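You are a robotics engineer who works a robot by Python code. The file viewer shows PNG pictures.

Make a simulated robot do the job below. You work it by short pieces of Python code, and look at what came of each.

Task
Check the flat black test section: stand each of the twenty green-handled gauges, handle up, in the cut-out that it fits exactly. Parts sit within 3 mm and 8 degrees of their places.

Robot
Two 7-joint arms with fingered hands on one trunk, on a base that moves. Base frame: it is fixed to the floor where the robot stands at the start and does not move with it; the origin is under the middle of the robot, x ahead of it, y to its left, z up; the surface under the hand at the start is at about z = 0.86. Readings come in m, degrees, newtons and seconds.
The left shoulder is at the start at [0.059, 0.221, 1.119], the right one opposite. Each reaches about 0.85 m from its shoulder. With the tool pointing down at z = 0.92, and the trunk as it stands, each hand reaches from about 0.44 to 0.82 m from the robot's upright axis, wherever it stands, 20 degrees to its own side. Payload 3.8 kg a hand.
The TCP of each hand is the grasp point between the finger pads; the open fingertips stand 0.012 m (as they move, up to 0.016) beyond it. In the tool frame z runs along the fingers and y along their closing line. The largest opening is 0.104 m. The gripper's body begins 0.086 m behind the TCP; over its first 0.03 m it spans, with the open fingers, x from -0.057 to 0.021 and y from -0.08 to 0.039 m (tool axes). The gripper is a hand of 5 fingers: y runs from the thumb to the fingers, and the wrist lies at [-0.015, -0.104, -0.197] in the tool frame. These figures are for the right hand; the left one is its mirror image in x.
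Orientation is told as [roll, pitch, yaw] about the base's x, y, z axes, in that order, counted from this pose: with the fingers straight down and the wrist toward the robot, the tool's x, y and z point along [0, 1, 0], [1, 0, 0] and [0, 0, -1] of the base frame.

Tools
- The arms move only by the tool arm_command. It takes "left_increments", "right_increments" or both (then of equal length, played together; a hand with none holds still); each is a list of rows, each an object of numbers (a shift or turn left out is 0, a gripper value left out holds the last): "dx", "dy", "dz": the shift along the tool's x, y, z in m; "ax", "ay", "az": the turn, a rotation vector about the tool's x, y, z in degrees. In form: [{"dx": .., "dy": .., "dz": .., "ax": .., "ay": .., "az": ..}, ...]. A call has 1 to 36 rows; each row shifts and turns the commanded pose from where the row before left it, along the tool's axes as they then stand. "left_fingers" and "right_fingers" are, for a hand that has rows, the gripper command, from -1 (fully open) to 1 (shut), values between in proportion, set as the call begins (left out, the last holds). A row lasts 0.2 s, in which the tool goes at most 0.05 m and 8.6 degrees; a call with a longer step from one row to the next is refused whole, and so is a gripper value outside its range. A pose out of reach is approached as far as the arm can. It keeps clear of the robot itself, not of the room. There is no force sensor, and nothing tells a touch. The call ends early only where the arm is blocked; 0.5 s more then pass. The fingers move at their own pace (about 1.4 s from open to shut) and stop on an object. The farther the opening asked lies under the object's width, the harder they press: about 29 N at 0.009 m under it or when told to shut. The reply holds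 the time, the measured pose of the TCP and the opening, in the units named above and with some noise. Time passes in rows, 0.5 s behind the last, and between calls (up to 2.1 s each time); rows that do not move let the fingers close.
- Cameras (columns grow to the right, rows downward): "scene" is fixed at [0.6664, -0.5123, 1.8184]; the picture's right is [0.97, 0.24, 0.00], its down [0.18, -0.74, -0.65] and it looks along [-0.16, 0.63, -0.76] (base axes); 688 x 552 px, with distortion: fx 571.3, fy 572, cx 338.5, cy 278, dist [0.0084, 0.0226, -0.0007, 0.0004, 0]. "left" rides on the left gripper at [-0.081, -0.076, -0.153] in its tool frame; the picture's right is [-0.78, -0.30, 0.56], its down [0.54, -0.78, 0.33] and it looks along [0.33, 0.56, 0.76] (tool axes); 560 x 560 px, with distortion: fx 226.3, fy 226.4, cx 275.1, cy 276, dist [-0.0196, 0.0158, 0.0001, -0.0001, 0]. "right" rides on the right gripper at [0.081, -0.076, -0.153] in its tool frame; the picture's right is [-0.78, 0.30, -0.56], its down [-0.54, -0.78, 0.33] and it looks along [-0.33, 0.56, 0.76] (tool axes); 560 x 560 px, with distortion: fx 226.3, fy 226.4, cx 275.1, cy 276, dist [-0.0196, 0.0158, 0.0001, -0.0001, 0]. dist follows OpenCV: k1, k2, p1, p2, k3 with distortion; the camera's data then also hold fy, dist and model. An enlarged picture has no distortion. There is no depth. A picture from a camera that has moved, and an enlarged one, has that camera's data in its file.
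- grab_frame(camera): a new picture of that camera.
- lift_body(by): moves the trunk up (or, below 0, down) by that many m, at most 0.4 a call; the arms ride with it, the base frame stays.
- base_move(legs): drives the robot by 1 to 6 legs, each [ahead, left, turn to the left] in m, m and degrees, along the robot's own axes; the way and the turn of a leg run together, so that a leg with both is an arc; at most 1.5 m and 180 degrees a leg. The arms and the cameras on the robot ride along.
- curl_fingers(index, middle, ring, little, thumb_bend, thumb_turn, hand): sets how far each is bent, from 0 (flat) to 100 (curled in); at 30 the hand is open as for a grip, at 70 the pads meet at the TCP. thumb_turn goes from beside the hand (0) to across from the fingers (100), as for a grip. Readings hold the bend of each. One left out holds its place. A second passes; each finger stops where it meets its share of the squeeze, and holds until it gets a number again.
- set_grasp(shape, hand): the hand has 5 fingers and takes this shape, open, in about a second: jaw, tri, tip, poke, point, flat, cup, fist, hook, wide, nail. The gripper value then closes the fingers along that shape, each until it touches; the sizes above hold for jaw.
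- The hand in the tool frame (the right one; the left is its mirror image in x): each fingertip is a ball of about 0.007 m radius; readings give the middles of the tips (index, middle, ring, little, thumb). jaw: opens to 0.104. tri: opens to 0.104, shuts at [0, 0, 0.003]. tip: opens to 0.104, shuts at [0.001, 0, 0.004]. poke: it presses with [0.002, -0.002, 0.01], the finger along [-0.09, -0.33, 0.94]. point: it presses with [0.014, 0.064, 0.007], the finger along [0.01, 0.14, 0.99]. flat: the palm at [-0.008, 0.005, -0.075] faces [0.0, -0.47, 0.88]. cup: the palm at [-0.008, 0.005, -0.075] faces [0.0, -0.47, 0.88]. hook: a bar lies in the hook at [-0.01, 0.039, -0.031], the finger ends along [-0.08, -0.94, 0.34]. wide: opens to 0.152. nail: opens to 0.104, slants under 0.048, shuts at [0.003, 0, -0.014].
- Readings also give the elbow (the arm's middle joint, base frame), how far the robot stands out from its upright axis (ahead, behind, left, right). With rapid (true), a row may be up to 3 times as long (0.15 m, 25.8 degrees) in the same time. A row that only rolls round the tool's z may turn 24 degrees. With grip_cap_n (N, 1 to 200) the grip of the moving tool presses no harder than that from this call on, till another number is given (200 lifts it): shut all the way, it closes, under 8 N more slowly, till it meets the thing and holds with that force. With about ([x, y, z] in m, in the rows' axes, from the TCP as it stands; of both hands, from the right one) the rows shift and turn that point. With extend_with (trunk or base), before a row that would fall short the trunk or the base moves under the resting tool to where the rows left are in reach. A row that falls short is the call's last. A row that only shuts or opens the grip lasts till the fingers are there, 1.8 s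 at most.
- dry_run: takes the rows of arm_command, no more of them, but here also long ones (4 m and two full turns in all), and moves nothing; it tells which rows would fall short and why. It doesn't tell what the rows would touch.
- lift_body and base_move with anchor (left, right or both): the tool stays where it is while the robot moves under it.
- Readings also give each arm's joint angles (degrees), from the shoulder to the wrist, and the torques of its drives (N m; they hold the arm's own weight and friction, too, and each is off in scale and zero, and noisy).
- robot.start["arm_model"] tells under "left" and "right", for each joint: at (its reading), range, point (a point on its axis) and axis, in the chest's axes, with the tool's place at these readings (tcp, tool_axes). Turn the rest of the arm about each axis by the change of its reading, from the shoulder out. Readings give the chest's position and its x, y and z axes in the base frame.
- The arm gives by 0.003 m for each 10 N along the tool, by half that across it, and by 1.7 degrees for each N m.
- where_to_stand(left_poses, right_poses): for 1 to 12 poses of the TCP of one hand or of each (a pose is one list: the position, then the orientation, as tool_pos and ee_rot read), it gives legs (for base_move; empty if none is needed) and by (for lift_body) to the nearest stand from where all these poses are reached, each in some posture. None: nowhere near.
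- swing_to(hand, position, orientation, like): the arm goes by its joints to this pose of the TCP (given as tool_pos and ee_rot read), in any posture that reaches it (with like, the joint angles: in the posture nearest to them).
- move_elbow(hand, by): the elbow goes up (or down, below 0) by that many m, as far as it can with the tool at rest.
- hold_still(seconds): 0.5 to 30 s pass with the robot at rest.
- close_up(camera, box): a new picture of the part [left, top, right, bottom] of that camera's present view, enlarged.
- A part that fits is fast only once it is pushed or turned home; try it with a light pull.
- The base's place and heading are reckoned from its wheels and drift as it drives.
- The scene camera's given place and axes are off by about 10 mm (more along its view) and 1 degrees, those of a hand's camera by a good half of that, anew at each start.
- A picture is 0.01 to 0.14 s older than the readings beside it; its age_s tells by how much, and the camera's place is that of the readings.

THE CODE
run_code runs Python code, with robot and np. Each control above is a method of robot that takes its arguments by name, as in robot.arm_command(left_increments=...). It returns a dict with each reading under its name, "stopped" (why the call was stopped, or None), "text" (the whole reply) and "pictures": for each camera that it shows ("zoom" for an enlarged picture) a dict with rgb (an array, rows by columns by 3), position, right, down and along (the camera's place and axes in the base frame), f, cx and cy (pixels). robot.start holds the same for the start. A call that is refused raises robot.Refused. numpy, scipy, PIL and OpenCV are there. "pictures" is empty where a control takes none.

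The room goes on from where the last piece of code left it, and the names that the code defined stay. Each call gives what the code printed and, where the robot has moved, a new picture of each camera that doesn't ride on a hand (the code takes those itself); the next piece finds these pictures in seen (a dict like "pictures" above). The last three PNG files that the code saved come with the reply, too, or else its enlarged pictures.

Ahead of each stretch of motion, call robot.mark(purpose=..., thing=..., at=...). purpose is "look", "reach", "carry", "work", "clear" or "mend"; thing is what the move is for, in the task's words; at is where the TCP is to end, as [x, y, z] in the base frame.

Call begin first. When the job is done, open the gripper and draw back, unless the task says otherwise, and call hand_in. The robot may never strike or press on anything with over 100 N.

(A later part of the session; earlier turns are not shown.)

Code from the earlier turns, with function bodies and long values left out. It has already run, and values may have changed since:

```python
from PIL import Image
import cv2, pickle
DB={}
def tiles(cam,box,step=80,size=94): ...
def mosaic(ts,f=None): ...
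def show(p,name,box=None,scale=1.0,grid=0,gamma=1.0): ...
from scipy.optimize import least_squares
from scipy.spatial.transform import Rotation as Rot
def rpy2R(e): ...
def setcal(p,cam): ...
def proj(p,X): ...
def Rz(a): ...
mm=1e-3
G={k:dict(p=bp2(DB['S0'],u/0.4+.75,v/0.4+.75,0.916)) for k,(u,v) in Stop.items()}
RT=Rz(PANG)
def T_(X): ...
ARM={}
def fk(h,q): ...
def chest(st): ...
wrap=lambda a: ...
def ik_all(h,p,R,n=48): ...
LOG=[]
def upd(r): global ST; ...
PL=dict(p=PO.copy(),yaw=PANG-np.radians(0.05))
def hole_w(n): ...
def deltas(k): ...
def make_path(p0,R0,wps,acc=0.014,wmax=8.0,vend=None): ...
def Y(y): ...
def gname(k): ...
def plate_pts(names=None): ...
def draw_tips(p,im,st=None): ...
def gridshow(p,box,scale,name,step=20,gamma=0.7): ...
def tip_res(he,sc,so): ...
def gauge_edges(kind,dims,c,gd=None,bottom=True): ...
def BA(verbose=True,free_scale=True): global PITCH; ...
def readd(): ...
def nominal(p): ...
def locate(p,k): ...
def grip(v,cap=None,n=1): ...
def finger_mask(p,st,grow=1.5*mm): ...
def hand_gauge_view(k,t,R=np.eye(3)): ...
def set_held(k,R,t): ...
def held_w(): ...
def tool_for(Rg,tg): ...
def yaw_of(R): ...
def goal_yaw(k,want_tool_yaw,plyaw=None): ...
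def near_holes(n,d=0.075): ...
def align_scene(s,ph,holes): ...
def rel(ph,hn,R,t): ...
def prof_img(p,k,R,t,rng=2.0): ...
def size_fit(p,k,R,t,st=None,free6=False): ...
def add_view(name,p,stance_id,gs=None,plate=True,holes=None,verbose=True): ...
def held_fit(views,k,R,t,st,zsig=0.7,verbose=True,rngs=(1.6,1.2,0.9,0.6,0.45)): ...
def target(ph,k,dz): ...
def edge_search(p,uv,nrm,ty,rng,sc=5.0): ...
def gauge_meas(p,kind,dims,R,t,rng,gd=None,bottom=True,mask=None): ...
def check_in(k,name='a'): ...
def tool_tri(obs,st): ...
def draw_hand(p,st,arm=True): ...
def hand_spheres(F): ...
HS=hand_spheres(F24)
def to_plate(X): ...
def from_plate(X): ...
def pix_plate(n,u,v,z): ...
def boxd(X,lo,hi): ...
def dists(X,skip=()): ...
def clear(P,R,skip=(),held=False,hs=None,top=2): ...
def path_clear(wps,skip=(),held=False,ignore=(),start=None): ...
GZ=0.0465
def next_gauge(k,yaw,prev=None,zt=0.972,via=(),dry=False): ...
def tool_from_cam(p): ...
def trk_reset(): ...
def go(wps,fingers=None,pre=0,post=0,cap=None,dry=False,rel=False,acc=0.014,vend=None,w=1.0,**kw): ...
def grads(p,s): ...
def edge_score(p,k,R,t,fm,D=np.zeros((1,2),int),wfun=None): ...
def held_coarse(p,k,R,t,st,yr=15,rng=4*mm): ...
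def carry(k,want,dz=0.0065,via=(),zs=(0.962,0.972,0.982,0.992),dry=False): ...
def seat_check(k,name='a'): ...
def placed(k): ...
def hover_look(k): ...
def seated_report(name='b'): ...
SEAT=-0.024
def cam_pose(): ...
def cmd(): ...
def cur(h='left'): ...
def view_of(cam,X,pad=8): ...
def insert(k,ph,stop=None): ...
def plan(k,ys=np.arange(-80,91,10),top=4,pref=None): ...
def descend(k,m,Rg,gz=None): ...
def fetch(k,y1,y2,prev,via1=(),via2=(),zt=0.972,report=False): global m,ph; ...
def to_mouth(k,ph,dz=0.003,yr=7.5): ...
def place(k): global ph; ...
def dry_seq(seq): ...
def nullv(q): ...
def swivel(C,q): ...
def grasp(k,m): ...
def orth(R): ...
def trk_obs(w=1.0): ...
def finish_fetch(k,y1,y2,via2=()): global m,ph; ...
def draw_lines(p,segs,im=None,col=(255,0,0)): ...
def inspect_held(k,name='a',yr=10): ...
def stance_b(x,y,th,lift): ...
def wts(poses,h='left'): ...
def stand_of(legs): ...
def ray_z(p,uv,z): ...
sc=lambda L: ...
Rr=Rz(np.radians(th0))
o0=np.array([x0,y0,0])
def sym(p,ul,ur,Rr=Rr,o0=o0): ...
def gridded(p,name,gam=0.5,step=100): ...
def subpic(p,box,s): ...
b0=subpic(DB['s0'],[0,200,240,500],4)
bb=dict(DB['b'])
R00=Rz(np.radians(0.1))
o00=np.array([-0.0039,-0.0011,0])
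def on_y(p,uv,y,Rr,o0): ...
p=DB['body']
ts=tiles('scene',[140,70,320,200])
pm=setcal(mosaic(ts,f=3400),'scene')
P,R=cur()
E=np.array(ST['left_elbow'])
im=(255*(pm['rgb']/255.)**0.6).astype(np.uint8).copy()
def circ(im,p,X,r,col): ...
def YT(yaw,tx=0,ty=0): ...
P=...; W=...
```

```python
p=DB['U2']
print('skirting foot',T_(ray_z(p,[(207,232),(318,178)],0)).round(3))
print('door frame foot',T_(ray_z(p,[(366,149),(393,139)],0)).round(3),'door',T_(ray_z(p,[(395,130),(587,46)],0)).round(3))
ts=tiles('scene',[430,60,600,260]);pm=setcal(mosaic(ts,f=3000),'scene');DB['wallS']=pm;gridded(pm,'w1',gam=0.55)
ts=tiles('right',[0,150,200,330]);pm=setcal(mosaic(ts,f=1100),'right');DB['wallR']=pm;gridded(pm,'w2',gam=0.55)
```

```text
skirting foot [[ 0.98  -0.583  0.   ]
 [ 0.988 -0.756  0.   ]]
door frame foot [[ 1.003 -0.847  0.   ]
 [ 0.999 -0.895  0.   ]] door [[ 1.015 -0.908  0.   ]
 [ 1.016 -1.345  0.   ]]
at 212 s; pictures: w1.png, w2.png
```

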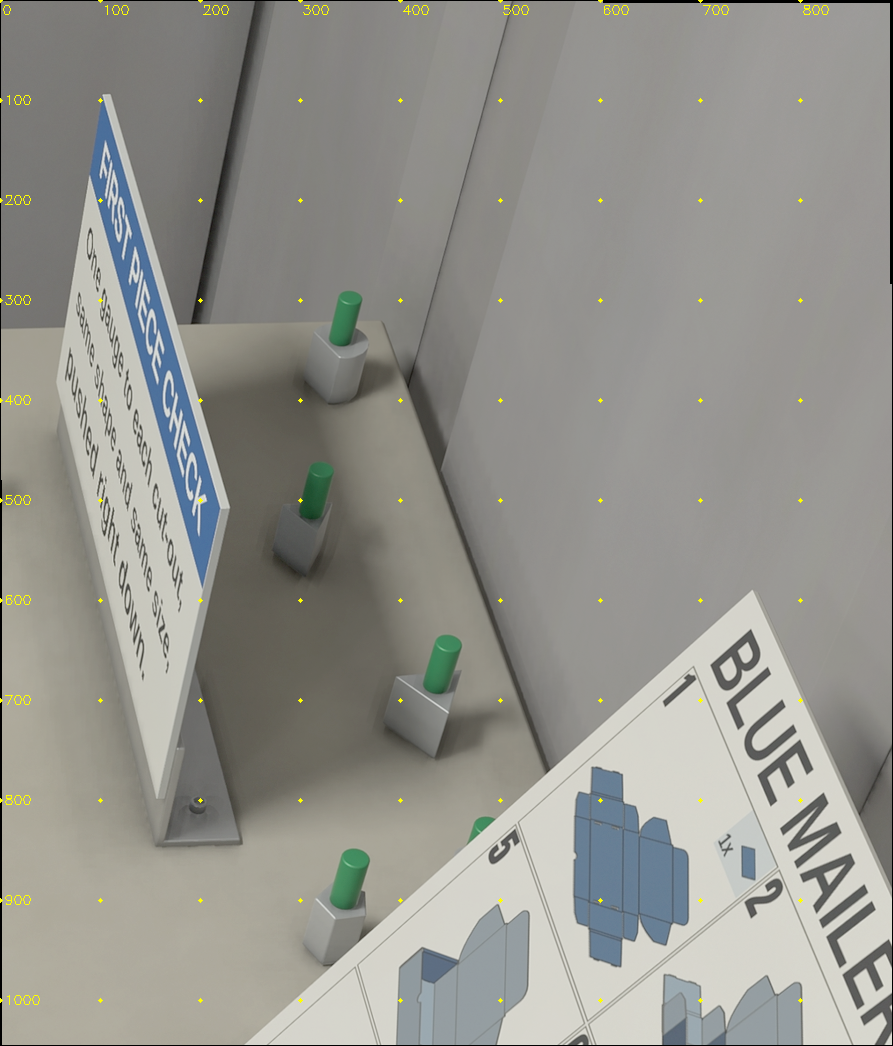

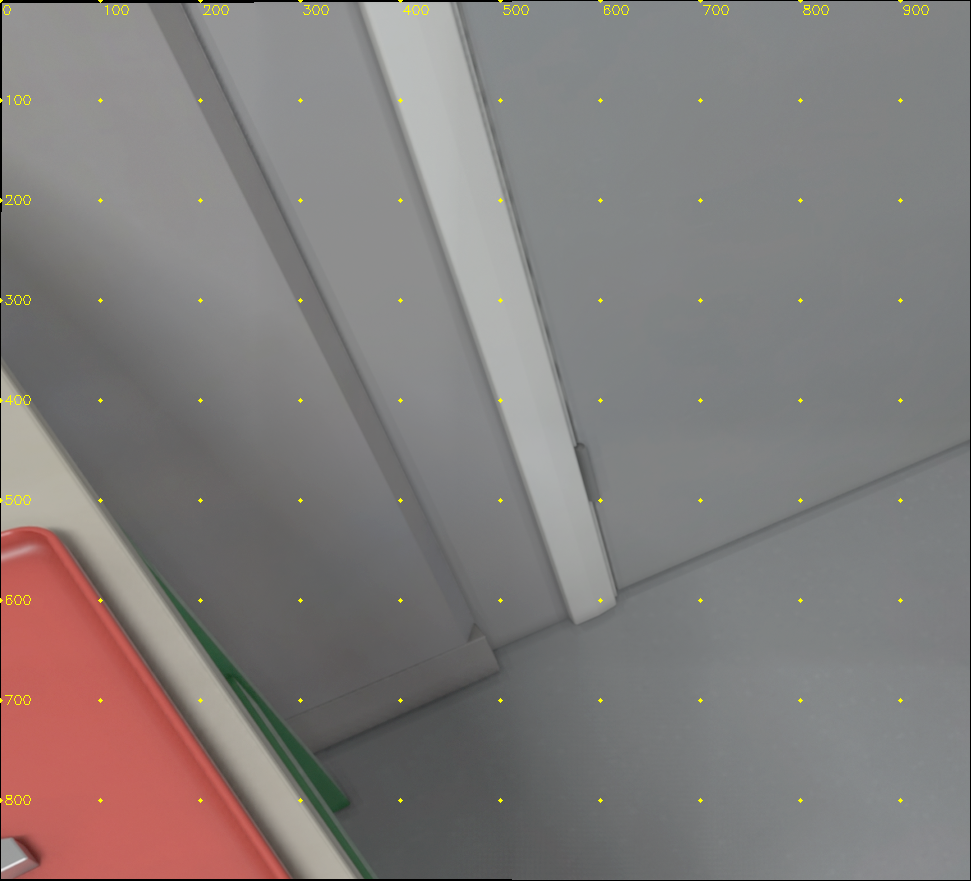

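```python
m_=ARM['left'];print(np.round(m_['A'],2),np.round(m_['P'],3),np.degrees(m_['lim']).round(0),np.degrees(m_['at']).round(0),m_['d'].max())
p=DB['wallS']
def ray_u(p,uv,u):
    uv=np.atleast_2d(uv).astype(float);d=T_(np.c_[(uv[:,0]-p['cx'])/p['f'],(uv[:,1]-p['cy'])/p['f'],np.ones(len(uv))]@p['R'].T);t=T_(p['t']);return t+d*((u-t[0])/d[:,0])[:,None]
print('back edge',T_(ray_z(p,[(383,321),(440,470),(545,770)],0.8594)).round(4))
print('flat edge',ray_u(p,[(445,468),(520,190)],1.003).round(3),'groove seam',ray_u(p,[(413,380),(510,15)],1.03).round(3))
print('sign top',T_(ray_z(p,[(107,96),(224,508)],1.05)).round(3),'foot',T_(ray_z(p,[(157,845),(240,843)],0.8594)).round(3))
for kk,uv in (('q',(350,297)),('p',(321,470)),('o',(448,643)),('n',(355,858))): print(kk,T_(ray_z(p,[uv],0.8611+0.0533)).round(4),T_(G[kk]['p']).round(4))
print('tx=+10 tool z in base',(YT(0,10)@[0,0,1]).round(2),'ty=+10',(YT(0,0,10)@[0,0,1]).round(2))
print(robot.dry_run(left_increments=[dict(dz=-0.04)]))
```

```text
[[ 0.   -1.   -0.  ]
 [ 0.91  0.    0.42]
 [-0.05 -0.99  0.12]
 [ 0.93 -0.09 -0.37]
 [-0.3   0.4  -0.86]
 [-0.3  -0.9  -0.32]
 [-0.73  0.    0.68]] [[ 0.04   0.152  0.   ]
 [ 0.04   0.221  0.   ]
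 [ 0.044  0.308 -0.01 ]
 [ 0.066  0.513 -0.006]
 [ 0.105  0.498  0.094]
 [ 0.172  0.408  0.287]
 [ 0.212  0.408  0.25 ]] [[ -66.  170.]
 [ -23.  147.]
 [-147.  147.]
 [   2.  144.]
 [-164.  164.]
 [-115.  115.]
 [-172.  172.]] [  25.   83.   43.  119.   94. -112.   26.] 0.6227988590007778
back edge [[0.9986 0.6447 0.8594]
 [0.9992 0.5189 0.8594]
 [0.9956 0.3005 0.8594]]
flat edge [[1.003 0.523 0.858]
 [1.003 0.528 1.013]] groove seam [[1.03  0.661 0.809]
 [1.03  0.663 1.023]]
sign top [[0.809 0.557 1.05 ]
 [0.806 0.259 1.05 ]] foot [[0.81  0.26  0.859]
 [0.847 0.26  0.859]]
q [[0.9572 0.5889 0.9144]] [0.957  0.5882 0.8611]
p [[0.9134 0.4521 0.9144]] [0.9136 0.4527 0.8611]
o [[0.9442 0.3271 0.9144]] [0.9444 0.3274 0.8611]
n [[0.8731 0.1946 0.9144]] [0.8739 0.1944 0.8611]
tx=+10 tool z in base [-0.17  0.   -0.98] ty=+10 [ 0.    0.17 -0.98]
{'stopped': None, 'text': 'every row is in reach\nleft fingertips at the last pose, as now bent (base frame): [[0.294, 0.459, 0.948], [0.297, 0.476, 0.948], [0.281, 0.494, 1.017], [0.282, 0.506, 1.022], [0.277, 0.468, 0.949]]', 'every row is in reach': '', 'left fingertips at the last pose, as now bent (base frame)': [[0.294, 0.459, 0.948], [0.297, 0.476, 0.948], [0.281, 0.494, 1.017], [0.282, 0.506, 1.022], [0.277, 0.468, 0.949]], 'pictures': {}}
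at 212 s; pictures: scene
```

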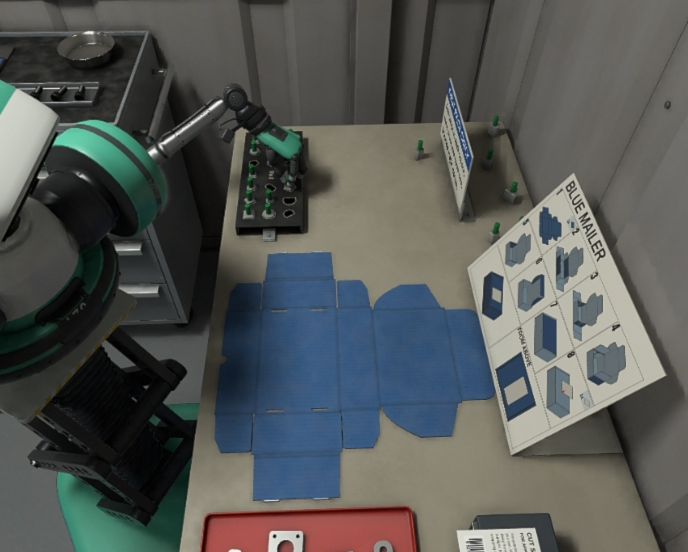

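```python
def stanceB(u0,v0,th,lift):
    """chest pose in base frame for a stand given in the table frame"""
    pit=np.interp(lift,[-0.1,0,0.055,0.1,0.256],[18.9,9.9,6.6,3.9,0]);x=np.interp(lift,[-0.1,0,0.055,0.1,0.256],[0.065,0.0236,-0.001,-0.012,-0.03])
    Rr=RT@Rz(np.radians(th));return Rr@Rot.from_euler('y',pit,degrees=True).as_matrix(),Rr@np.array([x,0,1.126+lift])+RT@np.array([u0,v0,0])
print(Rot.from_matrix(chest(ST)[0]).as_euler('xyz',degrees=True),chest(ST)[1],stanceB(-0.001,-0.091,-28.4,0.055)[1])
def body_pts(lift):
    B=[];zp=0.875+1.1*lift;xk=0.165-0.27*lift-0.024;zk=0.70+0.9*lift
    for y in(-0.137,0.137):
        B+=[(0.08,y,zp,0),(0.08,y,zp-0.025,0),(-0.15,y,zp,0),(-0.15,y,zp-0.025,0),(xk,np.sign(y)*0.115,zk,0.028),(-0.19,np.sign(y)*0.12,0.45+0.3*lift,0.03)]
        for s in np.linspace(0,1,8): B+=[(xk+(-0.06-xk)*s,np.sign(y)*0.085,zk+(zp-0.03-zk)*s,0.026),(xk+(-0.19-xk)*s,np.sign(y)*0.112,zk+(0.45+0.3*lift-zk)*s,0.03)]
    for a in np.arange(0,360,10):
        r=0.245+0.08*np.exp(-((wrap(np.radians(a-60)*3)/3/np.radians(24))**2));B.append((r*np.cos(np.radians(a)),r*np.sin(np.radians(a)),0.15,0))
    return np.array(B)
def room(X):
    return dict(slab=boxd(X,np.array([0.255,-0.6,0.83]),np.array([1,0.655,0.86])),rail=boxd(X,np.array([0.28,-0.58,0.745]),np.array([1,0.63,0.83])),leg=boxd(X,np.array([0.28,0.59,0]),np.array([0.97,0.635,0.83])),
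      cab=np.minimum(boxd(X,np.array([-0.8,0.5,0]),np.array([-0.005,1,0.99])),boxd(X,np.array([-0.01,0.53,0.86]),np.array([0.065,1,1.0]))))
def body_clear(u0,v0,th,lift):
    B=body_pts(lift);X=B[:,:3]@Rz(np.radians(th)).T+[u0,v0,0];d={n:float((v-B[:,3]).min()) for n,v in room(X).items()};n=min(d,key=d.get);return round(d[n]/mm),n
for th in(-20,-30,-40,-50,-60,-70):
    print(th,[(lift,max([u for u in np.arange(0,0.2,0.005) if body_clear(u,0,th,lift)[0]>=15 and body_clear(u-0.02,0,th,lift)[0]>=15]).round(3)) for lift in(-0.06,-0.03,0,0.03,0.06,0.1,0.2)],'vmax',max([v for v in np.arange(0,0.4,0.005) if body_clear(0.08,v,th,-0.03)[0]>=20]+[0]))
def arm_opts(C,P,R,n=36):
    Q,E,mg=ik_all('left',C[0].T@(P-C[1]),C[0].T@R,n);S=C[0]@ARM['left']['P'][1]+C[1];W=P+R@ARM['left']['wt'];d=np.linalg.norm(W-S)
    if not len(Q): return d,Q,E,mg,np.zeros(0)
    Ew=E@C[0].T+C[1];a=(W-S)/d;dn=np.array([0,0,-1.])+a*a[2];dn/=np.linalg.norm(dn);out=np.cross(a,dn);sw=np.degrees(np.arctan2((Ew-S)@out,(Ew-S)@dn))
    ok=(Q[:,1]<np.radians(90))&(Q[:,5]<0);return d,np.degrees(Q[ok]),Ew[ok],mg[ok],sw[ok]
# the swivel that the controller has taken so far
for r in LOG[4::9]:
    C=chest(r);S=C[0]@ARM['left']['P'][1]+C[1];W=np.array(r['left_tool_pos'])+rpy2R(r['left_ee_rot'])@ARM['left']['wt'];a=(W-S)/np.linalg.norm(W-S);dn=np.array([0,0,-1.])+a*a[2];dn/=np.linalg.norm(dn);e=np.array(r['left_elbow'])-S
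    print(r['t'],'d %.3f az %.0f sw %.0f'%(np.linalg.norm(W-S),np.degrees(np.arctan2(*(C[0].T@a)[[1,0]])),np.degrees(np.arctan2(e@np.cross(a,dn),e@dn))),r['left_joint angles'])
```

```text
[ -0.0067   6.2071 -12.5151] [ 0.0253 -0.0847  1.1827] [ 0.0238 -0.0874  1.181 ]
-20 [(-0.06, np.float64(0.14)), (-0.03, np.float64(0.115)), (0, np.float64(0.11)), (0.03, np.float64(0.075)), (0.06, np.float64(0.075)), (0.1, np.float64(0.09)), (0.2, np.float64(0.095))] vmax 0.245
-30 [(-0.06, np.float64(0.125)), (-0.03, np.float64(0.1)), (0, np.float64(0.1)), (0.03, np.float64(0.065)), (0.06, np.float64(0.07)), (0.1, np.float64(0.08)), (0.2, np.float64(0.08))] vmax 0.245
-40 [(-0.06, np.float64(0.115)), (-0.03, np.float64(0.09)), (0, np.float64(0.09)), (0.03, np.float64(0.065)), (0.06, np.float64(0.065)), (0.1, np.float64(0.075)), (0.2, np.float64(0.075))] vmax 0.23
-50 [(-0.06, np.float64(0.105)), (-0.03, np.float64(0.08)), (0, np.float64(0.08)), (0.03, np.float64(0.065)), (0.06, np.float64(0.065)), (0.1, np.float64(0.075)), (0.2, np.float64(0.07))] vmax 0
-60 [(-0.06, np.float64(0.105)), (-0.03, np.float64(0.08)), (0, np.float64(0.08)), (0.03, np.float64(0.075)), (0.06, np.float64(0.075)), (0.1, np.float64(0.08)), (0.2, np.float64(0.07))] vmax 0
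-70 [(-0.06, np.float64(0.105)), (-0.03, np.float64(0.08)), (0, np.float64(0.08)), (0.03, np.float64(0.085)), (0.06, np.float64(0.085)), (0.1, np.float64(0.09)), (0.2, np.float64(0.075))] vmax 0
11.1 d 0.382 az 68 sw 45 [-29.0, 31.3, 62.9, 115.8, 73.4, -87.6, -37.7]
25.9 d 0.473 az 67 sw 53 [-27.4, 44.3, 54.6, 92.6, 78.4, -76.5, -47.0]
44.0 d 0.382 az 100 sw 51 [-44.5, 10.2, 87.1, 115.2, 88.4, -93.4, -60.4]
63.0 d 0.408 az 95 sw 55 [-45.4, 14.8, 78.1, 109.3, 97.8, -101.9, -88.4]
84.5 d 0.549 az -19 sw 43 [59.8, 7.5, -48.2, 67.4, 10.8, -86.0, 60.2]
103.3 d 0.599 az 90 sw 51 [-32.6, 58.6, 74.1, 42.3, 80.4, -70.0, -58.4]
124.8 d 0.358 az 92 sw 54 [-46.4, 12.6, 79.3, 121.0, 88.6, -84.4, -54.1]
140.3 d 0.498 az 98 sw 54 [-45.4, 28.4, 83.4, 85.1, 92.1, -91.2, -77.3]
160.5 d 0.470 az 36 sw 60 [6.0, 57.8, 5.0, 93.6, 21.1, -92.4, 79.7]
177.1 d 0.589 az 61 sw 81 [7.2, 75.5, -1.2, 49.6, 111.3, -63.9, -66.6]
196.5 d 0.407 az 94 sw 44 [-36.9, 23.5, 89.5, 109.4, 77.6, -88.8, -36.8]
211.7 d 0.380 az 91 sw 47 [-38.2, 17.8, 83.1, 116.0, 78.6, -83.8, -38.3]
at 212 s; pictures: none, as the robot has not moved
```

```python
WALLU=1.001-T_(PL['p'])[0];print(WALLU)
done_order={'e':'','n':'','r':'n','o':'nr','p':'nro','q':'nrop'}
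PICK={};PLACE={}
for kk in 'enropq':
    P=G[kk]['p']+[0,0,GZ];L=[]
    for y in range(-30,86,5):
        for tx in (0,-4,-8):
            c=min(clear(P+[0,0,dz],YT(y,tx),skip=tuple(kk+done_order[kk]),top=1)[0][1] for dz in(0,0.03))
            if c>=(0 if kk=='q' else 8): L.append((y,tx,c))
    PICK[kk]=L;print(kk,{tx:[a[0] for a in L if a[1]==tx] for tx in(0,-4,-8)})
def pick_ok(kk,C,y,tx):
    P=G[kk]['p']+[0,0,GZ];R=YT(y,tx);o=[]
    for dz in(0,0.035):
        d,Q,E,mg,sw=arm_opts(C,P+[0,0,dz],R,24)
        if d>0.608: return -1,d
        ok=(sw>20)&(sw<75)
        if not ok.any(): return -1,d
        o.append(mg[ok].max())
    return min(o),d
def place_ok(kk,C,y):
    P=hole_w(G[kk]['hole'])+[0,0,SEAT+GZ];R=YT(y,-3);o=[]
    for dz in(0,0.05):
        d,Q,E,mg,sw=arm_opts(C,P+[0,0,dz],R,24)
        if d>0.6 or not len(Q): return -1
        Et=T_(E);rm=room(Et);ok=(sw>25)&(sw<80)&(np.min(list(rm.values()),axis=0)>0.09)
        if not ok.any(): return -1
        o.append(mg[ok].max())
    return min(o)
import time,itertools
t0=time.time();RES={kk:[] for kk in 'enropq'}
for th,lift,v0 in itertools.product((-15,-25,-35,-45,-55),(-0.04,0,0.05,0.1),np.arange(-0.15,0.16,0.05)):
    us=[u for u in np.arange(0,0.101,0.01) if body_clear(u,v0,th,lift)[0]>=17]
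    if not us: continue
    u0=max(us);C=stanceB(u0,v0,th,lift)
    for kk in 'enrop':
        best=None;pc={}
        for y,tx,c in PICK[kk]:
            if tx<-4 or y%10: continue
            a,d=pick_ok(kk,C,y,tx)
            if a<10: continue
            for dl in deltas(kk):
                y2=round(y+dl)
                if y2 not in pc: pc[y2]=place_ok(kk,C,y2)
                s=min(a,pc[y2],25)+min(c,15)*0.3+tx*0.5
                if pc[y2]>5 and (best is None or s>best[0]): best=(round(s,1),round(u0,3),round(v0,2),th,lift,y,tx,y2,round(a),round(d,3),round(pc[y2]),c)
        if best: RES[kk].append(best)
    if time.time()-t0>100: print('cut at',th,lift);break
for kk in RES:
    print(kk,len(RES[kk]))
    for b in sorted(RES[kk],reverse=True)[:6]: print('   ',[float(x) for x in b])
```

```text
0.6346665179148617
e {0: [-25, -20, -15, -10, 15, 20, 25, 30, 35, 40, 45, 50, 55, 60, 65, 70, 75, 80], -4: [-30, -25, -20, -15, -10, -5, 0, 5, 10, 15, 20, 25, 30, 35, 40, 45, 50, 55, 60, 65, 70, 75, 80], -8: [-30, -25, -20, -15, -10, -5, 0, 5, 10, 15, 20, 25, 30, 35, 40, 45, 50, 55, 60, 65, 70, 75, 80]}
n {0: [15, 20, 25, 30, 35, 40, 45, 50, 55, 60, 65], -4: [15, 20, 25, 30, 35, 40, 45, 50, 55, 60, 65], -8: [15, 20, 25, 30, 35, 40, 45, 50, 55, 60, 65]}
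r {0: [-30, -25, -20, -15, -10, -5, 0, 5, 10, 15, 20, 25, 30, 35], -4: [-30, -25, -20, -15, -10, -5, 0, 5, 10, 15, 20, 25, 30, 35, 40], -8: [-25, -20, 20, 25, 30, 35, 40]}
o {0: [50, 55, 60, 65, 70], -4: [35, 40, 45, 50, 55, 60, 65, 70, 75], -8: [60, 65, 70, 75]}
p {0: [70, 75, 80, 85], -4: [75, 80, 85], -8: [80, 85]}
q {0: [60, 65, 70], -4: [55, 60, 65, 70], -8: [35, 40, 45, 50, 55, 60, 65, 70, 75]}
e 5
    [9.4, 0.08, -0.1, -45.0, -0.04, 20.0, -4.0, 17.0, 18.0, 0.605, 8.0, 11.4]
    [9.2, 0.09, -0.15, -35.0, -0.04, 30.0, -4.0, 27.0, 35.0, 0.607, 7.0, 14.0]
    [8.6, 0.08, -0.15, -45.0, -0.04, 50.0, -4.0, 47.0, 21.0, 0.604, 6.0, 17.3]
    [7.0, 0.08, -0.1, -45.0, 0.0, 20.0, -4.0, 17.0, 28.0, 0.6, 6.0, 11.4]
    [6.6, 0.08, -0.05, -45.0, -0.04, 0.0, -4.0, -3.0, 21.0, 0.603, 6.0, 9.8]
n 95
    [29.3, 0.07, -0.15, -35.0, 0.1, 60.0, 0.0, 35.0, 45.0, 0.587, 25.0, 16.9]
    [28.8, 0.07, -0.1, -25.0, 0.05, 50.0, 0.0, 25.0, 42.0, 0.583, 24.0, 15.9]
    [28.5, 0.06, -0.15, -35.0, 0.05, 20.0, 0.0, 67.0, 49.0, 0.583, 25.0, 12.9]
    [27.9, 0.08, -0.1, -25.0, 0.1, 50.0, 0.0, 25.0, 43.0, 0.589, 23.0, 15.9]
    [26.7, 0.1, -0.1, -15.0, 0.0, 50.0, 0.0, 25.0, 37.0, 0.563, 22.0, 15.9]
    [26.7, 0.09, -0.15, -25.0, 0.0, 20.0, 0.0, 67.0, 49.0, 0.558, 23.0, 12.9]
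r 17
    [19.0, 0.08, -0.15, -45.0, 0.0, 20.0, 0.0, 67.0, 36.0, 0.606, 15.0, 12.0]
    [18.5, 0.08, -0.15, -45.0, -0.04, 20.0, 0.0, 67.0, 38.0, 0.603, 15.0, 12.0]
    [15.8, 0.08, -0.1, -45.0, 0.0, 0.0, 0.0, 47.0, 34.0, 0.608, 13.0, 10.5]
    [15.7, 0.09, -0.15, -35.0, -0.04, 10.0, -4.0, 57.0, 43.0, 0.596, 14.0, 10.9]
    [14.1, 0.09, -0.1, -35.0, -0.04, -10.0, -4.0, 37.0, 36.0, 0.606, 12.0, 14.0]
    [13.6, 0.08, -0.1, -45.0, -0.04, 0.0, 0.0, 47.0, 36.0, 0.605, 10.0, 10.5]
o 46
    [20.0, 0.09, 0.05, -35.0, -0.04, 60.0, 0.0, -6.0, 32.0, 0.586, 17.0, 11.1]
    [19.6, 0.08, 0.0, -45.0, -0.04, 70.0, 0.0, 4.0, 33.0, 0.601, 16.0, 13.0]
    [19.4, 0.08, 0.0, -45.0, 0.0, 70.0, 0.0, 4.0, 35.0, 0.607, 16.0, 13.0]
    [18.8, 0.08, 0.05, -35.0, 0.0, 60.0, 0.0, -6.0, 37.0, 0.605, 15.0, 11.1]
    [18.3, 0.09, 0.0, -35.0, -0.04, 70.0, 0.0, 4.0, 32.0, 0.604, 14.0, 13.0]
    [17.9, 0.1, 0.0, -25.0, -0.04, 70.0, -4.0, 4.0, 33.0, 0.605, 15.0, 16.3]
p 16
    [21.4, 0.09, 0.05, -35.0, -0.04, 80.0, 0.0, 19.0, 30.0, 0.603, 17.0, 19.5]
    [19.4, 0.08, 0.05, -45.0, -0.04, 70.0, 0.0, 9.0, 35.0, 0.596, 16.0, 10.3]
    [18.5, 0.08, 0.05, -45.0, 0.0, 80.0, -4.0, 19.0, 34.0, 0.599, 16.0, 13.9]
    [17.9, 0.1, 0.05, -25.0, -0.04, 70.0, 0.0, 9.0, 34.0, 0.6, 15.0, 10.3]
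    [16.4, 0.08, 0.1, -45.0, -0.04, 80.0, 0.0, 19.0, 26.0, 0.589, 12.0, 19.5]
    [16.2, 0.08, 0.05, -55.0, 0.0, 80.0, 0.0, 19.0, 35.0, 0.607, 12.0, 19.5]
q 0
at 212 s; pictures: none, as the robot has not moved
```

```python
def to_now(C,P,R):
    C0=chest(ST);M=C0[0]@C[0].T;return M@(P-C[1])+C0[1],M@R
def TB(u,v,z): return RT@np.array([u,v,z])
def way_out(kk,y,tx):
    """poses from the grasp to free air in front of the sign"""
    P=G[kk]['p']+[0,0,GZ];R=YT(y,tx);U=T_(P)
    if kk in 'e': return [(P,R),(P+[0,0,0.06],R)]
    if kk in 'nr': return [(P,R),(P+[0,0,0.06],R),(TB(0.74,0.17,0.97),R)]
    if kk=='o': return [(P,R),(P+[0,0,0.04],R),(TB(0.9,0.2,0.97),Y(40)),(TB(0.74,0.17,0.97),Y(35))]
    return [(P,R),(P+[0,0,0.04],R),(TB(0.89,U[1],1.12),R),(TB(0.72,U[1]-0.03,1.12),R)]
def test(kk,st,y,tx,y2,st2=None):
    C=stanceB(*st);C2=stanceB(*(st2 or st));w=way_out(kk,y,tx);H=hole_w(G[kk]['hole']);R2=YT(y2,-3);pc,Rc_=cmd()
    seq=[(pc+[0,0,0.06],Rc_,1)]+[(*to_now(C,*a),n) for a,n in zip(w[::-1],[6,2,2,2])]+[(*to_now(C,*a),2) for a in w[1:]]+[(*to_now(C2,H+[0,0,0.08],R2),8),(*to_now(C2,H+[0,0,SEAT+GZ],R2),3)]
    t=dry_seq(seq);print(kk,st,st2 or '',y,tx,y2,'rows',sum(s[2] for s in seq),'body',body_clear(*st),'pick',np.round(pick_ok(kk,C,y,tx),3),'place',round(place_ok(kk,C2,y2)),'|',t[:200])
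test('n',(0.07,-0.12,-40,0),40,0,15)
test('n',(0.07,-0.1,-25,0.05),50,0,25)
test('r',(0.08,-0.14,-45,0),20,-3,67)
test('r',(0.08,-0.12,-40,0),10,-3,57)
test('r',(0.065,-0.08,-40,0),10,-3,57,(0.065,-0.08,-40,0.12))
test('e',(0.08,-0.12,-45,0),20,-3,17)
test('e',(0.065,-0.05,-35,0),20,-3,17,(0.065,-0.05,-35,0.15))
test('o',(0.09,0.05,-35,-0.04),60,-2,-6)
test('o',(0.08,0.05,-42,0),65,-2,-1)
test('p',(0.09,0.06,-35,-0.04),78,-2,17)
test('p',(0.08,0.06,-45,0),78,-2,17)
```

```text
n (0.07, -0.12, -40, 0)  40 0 15 rows 26 body (24, 'rail') pick [40.137  0.536] place 11 | every row is in reach
n (0.07, -0.1, -25, 0.05)  50 0 25 rows 26 body (17, 'rail') pick [41.851  0.583] place 24 | every row is in reach
r (0.08, -0.14, -45, 0)  20 -3 67 rows 26 body (20, 'rail') pick [45.278  0.592] place 14 | every row is in reach
r (0.08, -0.12, -40, 0)  10 -3 57 rows 26 body (19, 'rail') pick [41.795  0.597] place 9 | every row is in reach
r (0.065, -0.08, -40, 0) (0.065, -0.08, -40, 0.12) 10 -3 57 rows 26 body (27, 'rail') pick [41.803  0.597] place -1 | left hand would fall short: row 21, 22, 23, 24 (row 21: joint 4 at its end (1 is at the shoulder); short by 0.044 m and 5.0 degrees; another posture of the arm reaches the last pose; with extend_with 
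e (0.08, -0.12, -45, 0)  20 -3 17 rows 22 body (20, 'rail') pick [-1.     0.619] place 10 | every row is in reach
e (0.065, -0.05, -35, 0) (0.065, -0.05, -35, 0.15) 20 -3 17 rows 22 body (27, 'rail') pick [38.542  0.561] place -1 | left hand would fall short: row 19, 20, 21 (row 19: joint 4 at its end (1 is at the shoulder); short by 0.054 m and 0.0 degrees; another posture of the arm reaches the last pose; with extend_with the 
o (0.09, 0.05, -35, -0.04)  60 -2 -6 rows 30 body (21, 'slab') pick [32.412  0.58 ] place 17 | every row is in reach
o (0.08, 0.05, -42, 0)  65 -2 -1 rows 30 body (19, 'rail') pick [33.914  0.591] place 13 | every row is in reach
p (0.09, 0.06, -35, -0.04)  78 -2 17 rows 30 body (21, 'slab') pick [29.296  0.593] place 16 | left hand would fall short: row 7, 8, 25, 26, 27, 28, 29, 30 (row 7: joint 1, 6 at its end (1 is at the shoulder); short by 0.041 m and 11.0 degrees; another posture of the arm reaches the last pose; 
p (0.08, 0.06, -45, 0)  78 -2 17 rows 30 body (20, 'rail') pick [33.865  0.598] place 15 | left hand would fall short: row 7, 19 (row 7: joint 1, 6 at its end (1 is at the shoulder); short by 0.015 m and 6.0 degrees; another posture of the arm reaches the last pose; with extend_with the rob
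at 212 s; pictures: scene
```

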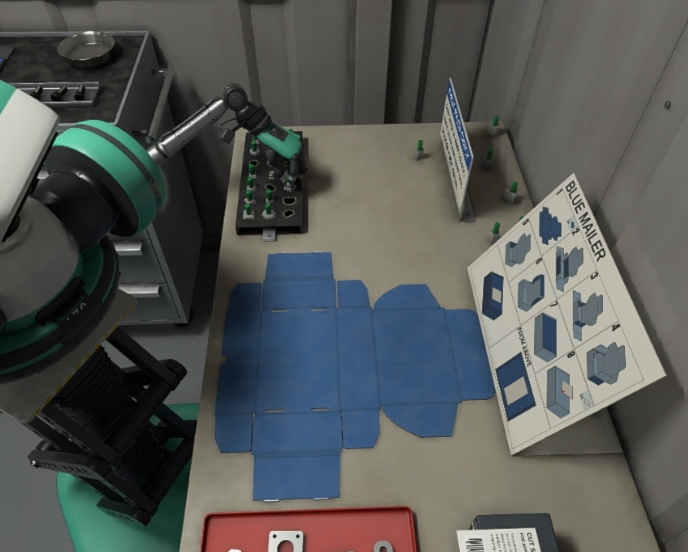

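```python
def place_det(kk,C,y,dz=0.0):
    P=hole_w(G[kk]['hole'])+[0,0,SEAT+GZ+dz];d,Q,E,mg,sw=arm_opts(C,P,YT(y,-3),36)
    if not len(Q): return d,None
    i=mg.argmax();return round(d,3),Q[i].round(0).tolist(),round(sw[i]),T_(E[i]).round(3).tolist(),round(mg[i])
for st,y in (((0.08,-0.12,-45,0),50),((0.08,-0.15,-45,-0.04),47),((0,-0.091,-28.4,0.055),40),((0,-0.091,-28.4,0.12),40),((0,-0.091,-28.4,0.12),10)):
    print(st,y,place_det('e',stanceB(*st),y),place_det('e',stanceB(*st),y,0.05))
t0=time.time();out=[]
for th,lift,v0 in itertools.product((-30,-36,-42,-48,-54),(-0.04,0,0.02),np.arange(-0.2,-0.07,0.025)):
    us=[u for u in np.arange(0,0.091,0.005) if body_clear(u,v0,th,lift)[0]>=18];u0=max(us);C=stanceB(u0,v0,th,lift);row=[]
    for kk in 'ern':
        best=(-9,)
        for y,tx,c in PICK[kk]:
            if tx!=-4 or y%10: continue
            a,d=pick_ok(kk,C,y,tx)
            if a<10: continue
            for dl in deltas(kk):
                b=place_ok(kk,C,round(y+dl))
                if b>best[0]: best=(round(b),y,round(y+dl),round(d,3))
        row.append(best)
        if best[0]<3: break
    if len(row)==3: out.append((min(r[0] for r in row),(round(u0,3),round(v0,3),th,lift),row))
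for o in sorted(out,reverse=True)[:10]: print(str(o).replace('np.float64',''))
print(time.time()-t0)
```

```text
(0.08, -0.12, -45, 0) 50 (np.float64(0.23378188893125157), None) (np.float64(0.2357012398863044), None)
(0.08, -0.15, -45, -0.04) 47 (np.float64(0.28), [-20.0, -4.0, 129.0, 138.0, 62.0, -106.0, -6.0], 28, [0.169, 0.079, 0.844], 6) (np.float64(0.289), [-38.0, -6.0, 129.0, 136.0, 76.0, -99.0, 5.0], 42, [0.115, 0.115, 0.91], 8)
(0, -0.091, -28.4, 0.055) 40 (np.float64(0.23689131354392184), None) (np.float64(0.22647757368094065), None)
(0, -0.091, -28.4, 0.12) 40 (np.float64(0.269), [-39.0, 3.0, 54.0, 140.0, 23.0, -72.0, 21.0], 42, [-0.016, 0.212, 1.018], 4) (np.float64(0.24671685612429736), None)
(0, -0.091, -28.4, 0.12) 10 (np.float64(0.306), [-30.0, 1.0, 66.0, 132.0, 50.0, -77.0, -23.0], 35, [0.009, 0.191, 0.995], 12) (np.float64(0.287), [-28.0, 5.0, 71.0, 137.0, 52.0, -86.0, -19.0], 33, [0.029, 0.206, 0.992], 7)
(8, ((0.085), (-0.15), -42, -0.04), [(8, 40, 37, (0.606)), (16, 10, 57, (0.598)), (18, 40, 87, (0.512))])
(8, ((0.075), (-0.125), -54, -0.04), [(8, 50, 47, (0.607)), (9, 40, 87, (0.573)), (13, 60, 107, (0.515))])
(7, ((0.09), (-0.125), -36, -0.04), [(7, 20, 17, (0.604)), (14, 0, 47, (0.599)), (20, 30, 77, (0.506))])
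(7, ((0.085), (-0.125), -42, -0.04), [(7, 30, 27, (0.6)), (12, 10, 57, (0.587)), (19, 40, 87, (0.503))])
(7, ((0.08), (-0.125), -48, -0.04), [(7, 40, 37, (0.601)), (11, 0, 47, (0.607)), (16, 50, 97, (0.506))])
(7, ((0.075), (-0.1), -54, -0.04), [(7, 40, 37, (0.598)), (9, 40, 87, (0.563)), (11, 50, 97, (0.502))])
(6, ((0.09), (-0.1), -36, -0.04), [(6, 10, 7, (0.602)), (12, -10, 37, (0.605)), (18, 20, 67, (0.504))])
(6, ((0.085), (-0.1), -42, -0.04), [(6, 20, 17, (0.597)), (11, -10, 37, (0.607)), (15, 40, 87, (0.495))])
(6, ((0.085), (-0.15), -42, 0), [(6, 40, 37, (0.602)), (16, 10, 57, (0.601)), (19, 50, 97, (0.517))])
(6, ((0.085), (-0.175), -42, -0.04), [(6, 60, 57, (0.607)), (18, 20, 67, (0.597)), (16, 40, 87, (0.522))])
6.764281511306763
at 212 s; pictures: none, as the robot has not moved
```

```python
def jac(q):
    t,R,Ps,As=fk('left',q);return t,R,np.vstack([np.cross(As,t-Ps).T,As.T]),Ps
def track(q,path,Wt=None,null=None,sub=4):
    """path: list of (P,R) in the chest frame"""
    Wi=np.diag(1/(np.ones(7) if Wt is None else Wt));out=[];q=q.copy();t0,R0,_,_=jac(q)
    for P,R in path:
        for s in range(1,sub+1):
            Pt=t0+(P-t0)*s/sub;Rt=Rot.from_rotvec(Rot.from_matrix(R@R0.T).as_rotvec()*s/sub).as_matrix()@R0
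            for it in range(2):
                t,Rr_,J,Ps=jac(q);e=np.r_[Pt-t,Rot.from_matrix(Rt@Rr_.T).as_rotvec()];Jp=Wi@J.T@np.linalg.inv(J@Wi@J.T+1e-6*np.eye(6));dq=Jp@e
                if null is not None and it==0: dq=dq+(np.eye(7)-Jp@J)@null(q,e)/1
                q=q+dq
        t0,R0=P,R;out.append(q.copy())
    return np.array(out)
def swiv(q):
    Ps=fk('left',q)[2];S=Ps[1];a=Ps[5]-S;a/=np.linalg.norm(a);dn=np.array([0,0,-1.])+a*a[2];dn/=np.linalg.norm(dn);e=Ps[3]-S;return np.degrees(np.arctan2(e@np.cross(a,dn),e@dn))
SEG=[]
for a,b in zip(LOG[3:-1],LOG[4:]):
    qa,qb=np.radians(a['left_joint angles']),np.radians(b['left_joint angles']);ta,Ra=fk('left',qa)[:2];tb,Rb=fk('left',qb)[:2]
    if abs(a['chest position'][2]-b['chest position'][2])>0.01 or np.linalg.norm(ta-tb)<0.02 or qa[5]*qb[5]<0: continue
    C=chest(a);up=C[0].T@[0,0,1.];za=a['left_tool_pos'][2];zb=b['left_tool_pos'][2]
    if np.linalg.norm((ta-tb)-up*(up@(ta-tb)))>0.03: w=[(ta+up*max(0.967-za,0.001),Ra,0.03,0.035),(tb+up*max(0.967-zb,0.001),Rb,0.03,0.045),(tb,Rb,0,0.02)]
    else: w=[(tb,Rb,0,0.008)]
    path=make_path(ta,Ra,w);SEG.append((a['t'],b['t'],qa,qb,path))
for t1,t2,qa,qb,path in SEG:
    if len(path)<9 and t1>60: continue
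    q=track(qa,path,sub=2)[-1];print(t1,t2,len(path),'sw %.0f -> real %.0f, min-norm %.0f'%(swiv(qa),swiv(qb),swiv(q)),np.degrees(qb).round(0),np.degrees(q).round(0))
```

```text
7.8 11.1 11 sw 49 -> real 41, min-norm 18 [-29.  31.  63. 116.  73. -88. -38.] [  -9.   22.   64.  116.   59. -104.  -45.]
11.1 12.2 6 sw 41 -> real 41, min-norm 41 [-30.  27.  60. 113.  72. -83. -43.] [-30.  27.  60. 113.  72. -83. -43.]
13.9 16.3 9 sw 41 -> real 46, min-norm 42 [-44.   5.  81. 128.  90. -95. -60.] [-40.   5.  82. 128.  88. -99. -60.]
18.4 20.3 4 sw 45 -> real 45, min-norm 45 [-42.  -1.  78. 129.  84. -89. -58.] [-42.  -1.  79. 129.  84. -89. -58.]
22.0 24.8 10 sw 45 -> real 48, min-norm 48 [-28.  47.  58.  94.  80. -80. -44.] [-28.  47.  58.  94.  80. -80. -44.]
24.8 25.9 5 sw 48 -> real 49, min-norm 49 [-27.  44.  55.  93.  78. -76. -47.] [-28.  44.  55.  93.  79. -76. -47.]
27.4 30.5 11 sw 49 -> real 42, min-norm 42 [-41.   6.  92. 114.  83. -87. -51.] [-41.   6.  92. 115.  82. -87. -51.]
31.6 33.5 4 sw 44 -> real 43, min-norm 43 [-40.   6.  88. 113.  78. -85. -49.] [-40.   6.  88. 113.  78. -85. -49.]
34.8 37.8 12 sw 43 -> real 53, min-norm 52 [-23.  59.  52.  74.  82. -73. -44.] [-22.  58.  52.  73.  81. -73. -44.]
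37.8 39.2 6 sw 53 -> real 54, min-norm 55 [-21.  57.  47.  71.  82. -69. -47.] [-21.  57.  47.  71.  82. -68. -47.]
40.9 44.0 12 sw 54 -> real 47, min-norm 46 [-44.  10.  87. 115.  88. -93. -60.] [-44.  10.  87. 115.  88. -94. -60.]
45.1 47.0 4 sw 46 -> real 46, min-norm 46 [-42.   6.  85. 114.  87. -90. -66.] [-42.   6.  85. 114.  87. -90. -66.]
48.5 52.3 16 sw 46 -> real 50, min-norm 48 [-27.  58.  62.  66.  35. -68.  33.] [-26.  57.  62.  66.  34. -68.  32.]
52.3 53.5 5 sw 50 -> real 51, min-norm 52 [-25.  56.  57.  63.  34. -63.  33.] [-25.  56.  57.  63.  34. -63.  33.]
55.4 59.6 18 sw 51 -> real 49, min-norm 49 [-46.  10.  84. 119.  96. -96. -73.] [-46.   9.  84. 119.  96. -97. -73.]
64.5 67.9 14 sw 51 -> real 78, min-norm 75 [ -4.  79.  12.  41. 103. -55. -41.] [ -2.  78.  14.  41. 100. -56. -41.]
70.5 74.3 13 sw 76 -> real 46, min-norm 53 [-46.  20.  94.  94.  82. -87. -52.] [-52.  20.  91.  93.  87. -82. -51.]
78.5 84.5 25 sw 44 -> real 44, min-norm 29 [ 60.   7. -48.  67.  11. -86.  60.] [ 54.   1. -35.  67.  -2. -87.  52.]
86.9 93.3 26 sw 44 -> real 44, min-norm 63 [-47.  34.  97.  68.  88. -98. -80.] [-60.  33.  89.  68. 104. -87. -81.]
97.7 100.4 9 sw 45 -> real 47, min-norm 46 [-36.  60.  78.  44.  80. -73. -56.] [-36.  60.  79.  44.  79. -73. -56.]
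103.3 106.5 13 sw 47 -> real 50, min-norm 48 [-46.  13.  76. 126.  89. -88. -54.] [-44.  13.  76. 126.  88. -89. -54.]
110.7 115.7 20 sw 50 -> real 43, min-norm 37 [ 61.  13. -42.  61.  26. -69.  27.] [ 59.  11. -37.  61.  22. -70.  24.]
118.4 123.7 21 sw 42 -> real 51, min-norm 60 [-47.  13.  80. 122.  88. -85. -53.] [-56.  15.  78. 122.  93. -78. -53.]
140.3 143.8 14 sw 50 -> real 120, min-norm 122 [-47. 103.  18.  57. 101. -33.  25.] [-46. 104.  16.  57. 103. -32.  25.]
146.7 151.2 14 sw 127 -> real 45, min-norm 47 [-41.  17.  79. 117.  25. -83.  42.] [-43.  17.  79. 117.  26. -83.  44.]
155.8 159.2 14 sw 46 -> real 58, min-norm 56 [  8.  60.   6.  96.  24. -96.  78.] [  8.  59.   7.  96.  22. -97.  77.]
162.0 166.3 15 sw 58 -> real 44, min-norm 47 [-46.  40.  93.  64.  87. -94. -76.] [-47.  40.  92.  64.  90. -92. -76.]
170.8 174.3 13 sw 43 -> real 82, min-norm 74 [  0.  80.   4.  53. 115. -65. -64.] [  2.  77.   9.  53. 107. -68. -63.]
177.1 180.5 13 sw 78 -> real 46, min-norm 48 [-44.  46.  89.  57.  89. -91. -81.] [-46.  46.  88.  57.  92. -90. -81.]
184.7 188.8 17 sw 47 -> real 124, min-norm 121 [-64. 115.  33.  55. 148. -36. -46.] [-66. 114.  38.  55. 144. -37. -44.]
192.7 196.5 15 sw 119 -> real 37, min-norm 38 [-37.  24.  90. 109.  78. -89. -37.] [-37.  24.  89. 109.  78. -89. -37.]
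201.0 203.6 10 sw 38 -> real 52, min-norm 51 [-26.  71.  61.  47.  90. -78. -58.] [-25.  70.  61.  47.  89. -78. -58.]
206.1 208.7 10 sw 54 -> real 41, min-norm 40 [-39.  20.  86. 119.  78. -86. -31.] [-39.  20.  87. 119.  78. -87. -31.]
at 212 s; pictures: none, as the robot has not moved
```

```python
LIM=ARM['left']['lim']
def track2(q,path,sub=2,soft=np.radians(20),g=0.5):
    out=[];q=q.copy();t0,R0,_,_=jac(q)
    for P,R in path:
        for s in range(1,sub+1):
            Pt=t0+(P-t0)*s/sub;Rt=Rot.from_rotvec(Rot.from_matrix(R@R0.T).as_rotvec()*s/sub).as_matrix()@R0
            for it in range(3):
                t,Rr_,J,Ps=jac(q);e=np.r_[Pt-t,Rot.from_matrix(Rt@Rr_.T).as_rotvec()];Jp=J.T@np.linalg.inv(J@J.T+1e-6*np.eye(6));dq=Jp@e
                if it==0:
                    qn=q+dq;v=np.maximum(LIM[:,0]+soft-qn,0)-np.maximum(qn-LIM[:,1]+soft,0);dq=dq+(np.eye(7)-Jp@J)@(g*v)
                q=q+np.clip(dq,-0.5,0.5)
        t0,R0=P,R;out.append(q.copy())
    return np.array(out)
for g in (0.3,0.6,1.0,1.6):
    er=np.array([swiv(track2(qa,path,g=g)[-1])-swiv(qb) for t1,t2,qa,qb,path in SEG[1:] if len(path)>=9]);print(g,np.abs(er).mean().round(2),er.round(0))
def arm_spheres(q,C):
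    Ps=fk('left',q)[2]@C[0].T+C[1];S,E,W=Ps[1],Ps[3],Ps[5];ax=C[0]@fk('left',q)[3][3]
    B=[(S+(E-S)*s,0.045) for s in(0.3,0.5,0.7)]+[(E+ax*0.02,0.058),(E-ax*0.02,0.058)]+[(E+(W-E)*s,0.034 if s<0.35 else 0.027) for s in np.linspace(0.2,0.95,16)]
    return np.array([b[0] for b in B]),np.array([b[1] for b in B])
def arm_clear(q,C,skip=()):
    X,rr=arm_spheres(q,C);d={n:float((v-rr).min()) for n,v in dists(X,skip).items()};d.update({n:float((v-rr).min()) for n,v in room(T_(X)).items()});return d
def sim(q,C,wps,start=None,skip=(),held=False,verbose=True,name=''):
    """q: start joints; waypoints in base frame"""
    t,R=fk('left',q)[:2];p0,R0=start or (C[0]@t+C[1],C[0]@R);path=make_path(p0,R0,wps);Qs=track2(q,[(C[0].T@(P-C[1]),C[0].T@R) for P,R in path],g=GAIN);out={};hand={};dm=0;er=0
    for qq,(P,R) in zip(Qs,path):
        for n,v in arm_clear(qq,C,skip).items(): out[n]=min(out.get(n,9),v)
        t,_,Ps,_=fk('left',qq);dm=max(dm,np.linalg.norm(Ps[5]-Ps[1]));er=max(er,np.linalg.norm(C[0]@t+C[1]-P))
    mg=np.degrees(np.minimum(Qs-LIM[:,0],LIM[:,1]-Qs)).min(0);j=mg.argmin()
    if verbose: print('  ',name,len(path),'rows; arm',[(n,round(out[n]/mm)) for n in sorted(out,key=out.get)[:2]],'margin j%d %.0f'%(j+1,mg[j]),'dmax %.3f'%dm,'err %.0f'%(er/mm),'sw %.0f'%swiv(Qs[-1]),np.degrees(Qs[-1]).round(0))
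    return Qs[-1],min(out.values()),mg[j],dm
GAIN=0.6
```

```text
0.3 5.57 [ -1.  -0.  -0.  -1.  -1.  -2.   0.   7.   2. -14.   3.   0.  -2.  -6.   1.   2.   4.   1.   2.  -8.   2.   2.  78.  -1.  -1.]
0.6 9.41 [ -0.  -0.  -0.  -1.  -1.  -2.   1.   6.   0. -13.   1.   1.  -2.  -6.  -1.   3. 103.   3.   1.  -8.   2.   2.  78.  -1.  -1.]
1.0 9.39 [  1.  -0.  -0.  -1.  -1.  -2.   1.   5.  -0. -11.   1.   0.  -2.  -6.  -2.   3. 103.   5.   0.  -8.   2.   2.  79.  -1.  -1.]
1.6 9.34 [  1.  -0.  -0.  -1.  -1.  -2.   1.   4.  -1.  -8.   1.  -0.  -2.  -6.  -2.   3. 102.   8.   0.  -8.   2.   2.  79.  -1.  -1.]
at 212 s; pictures: none, as the robot has not moved
```

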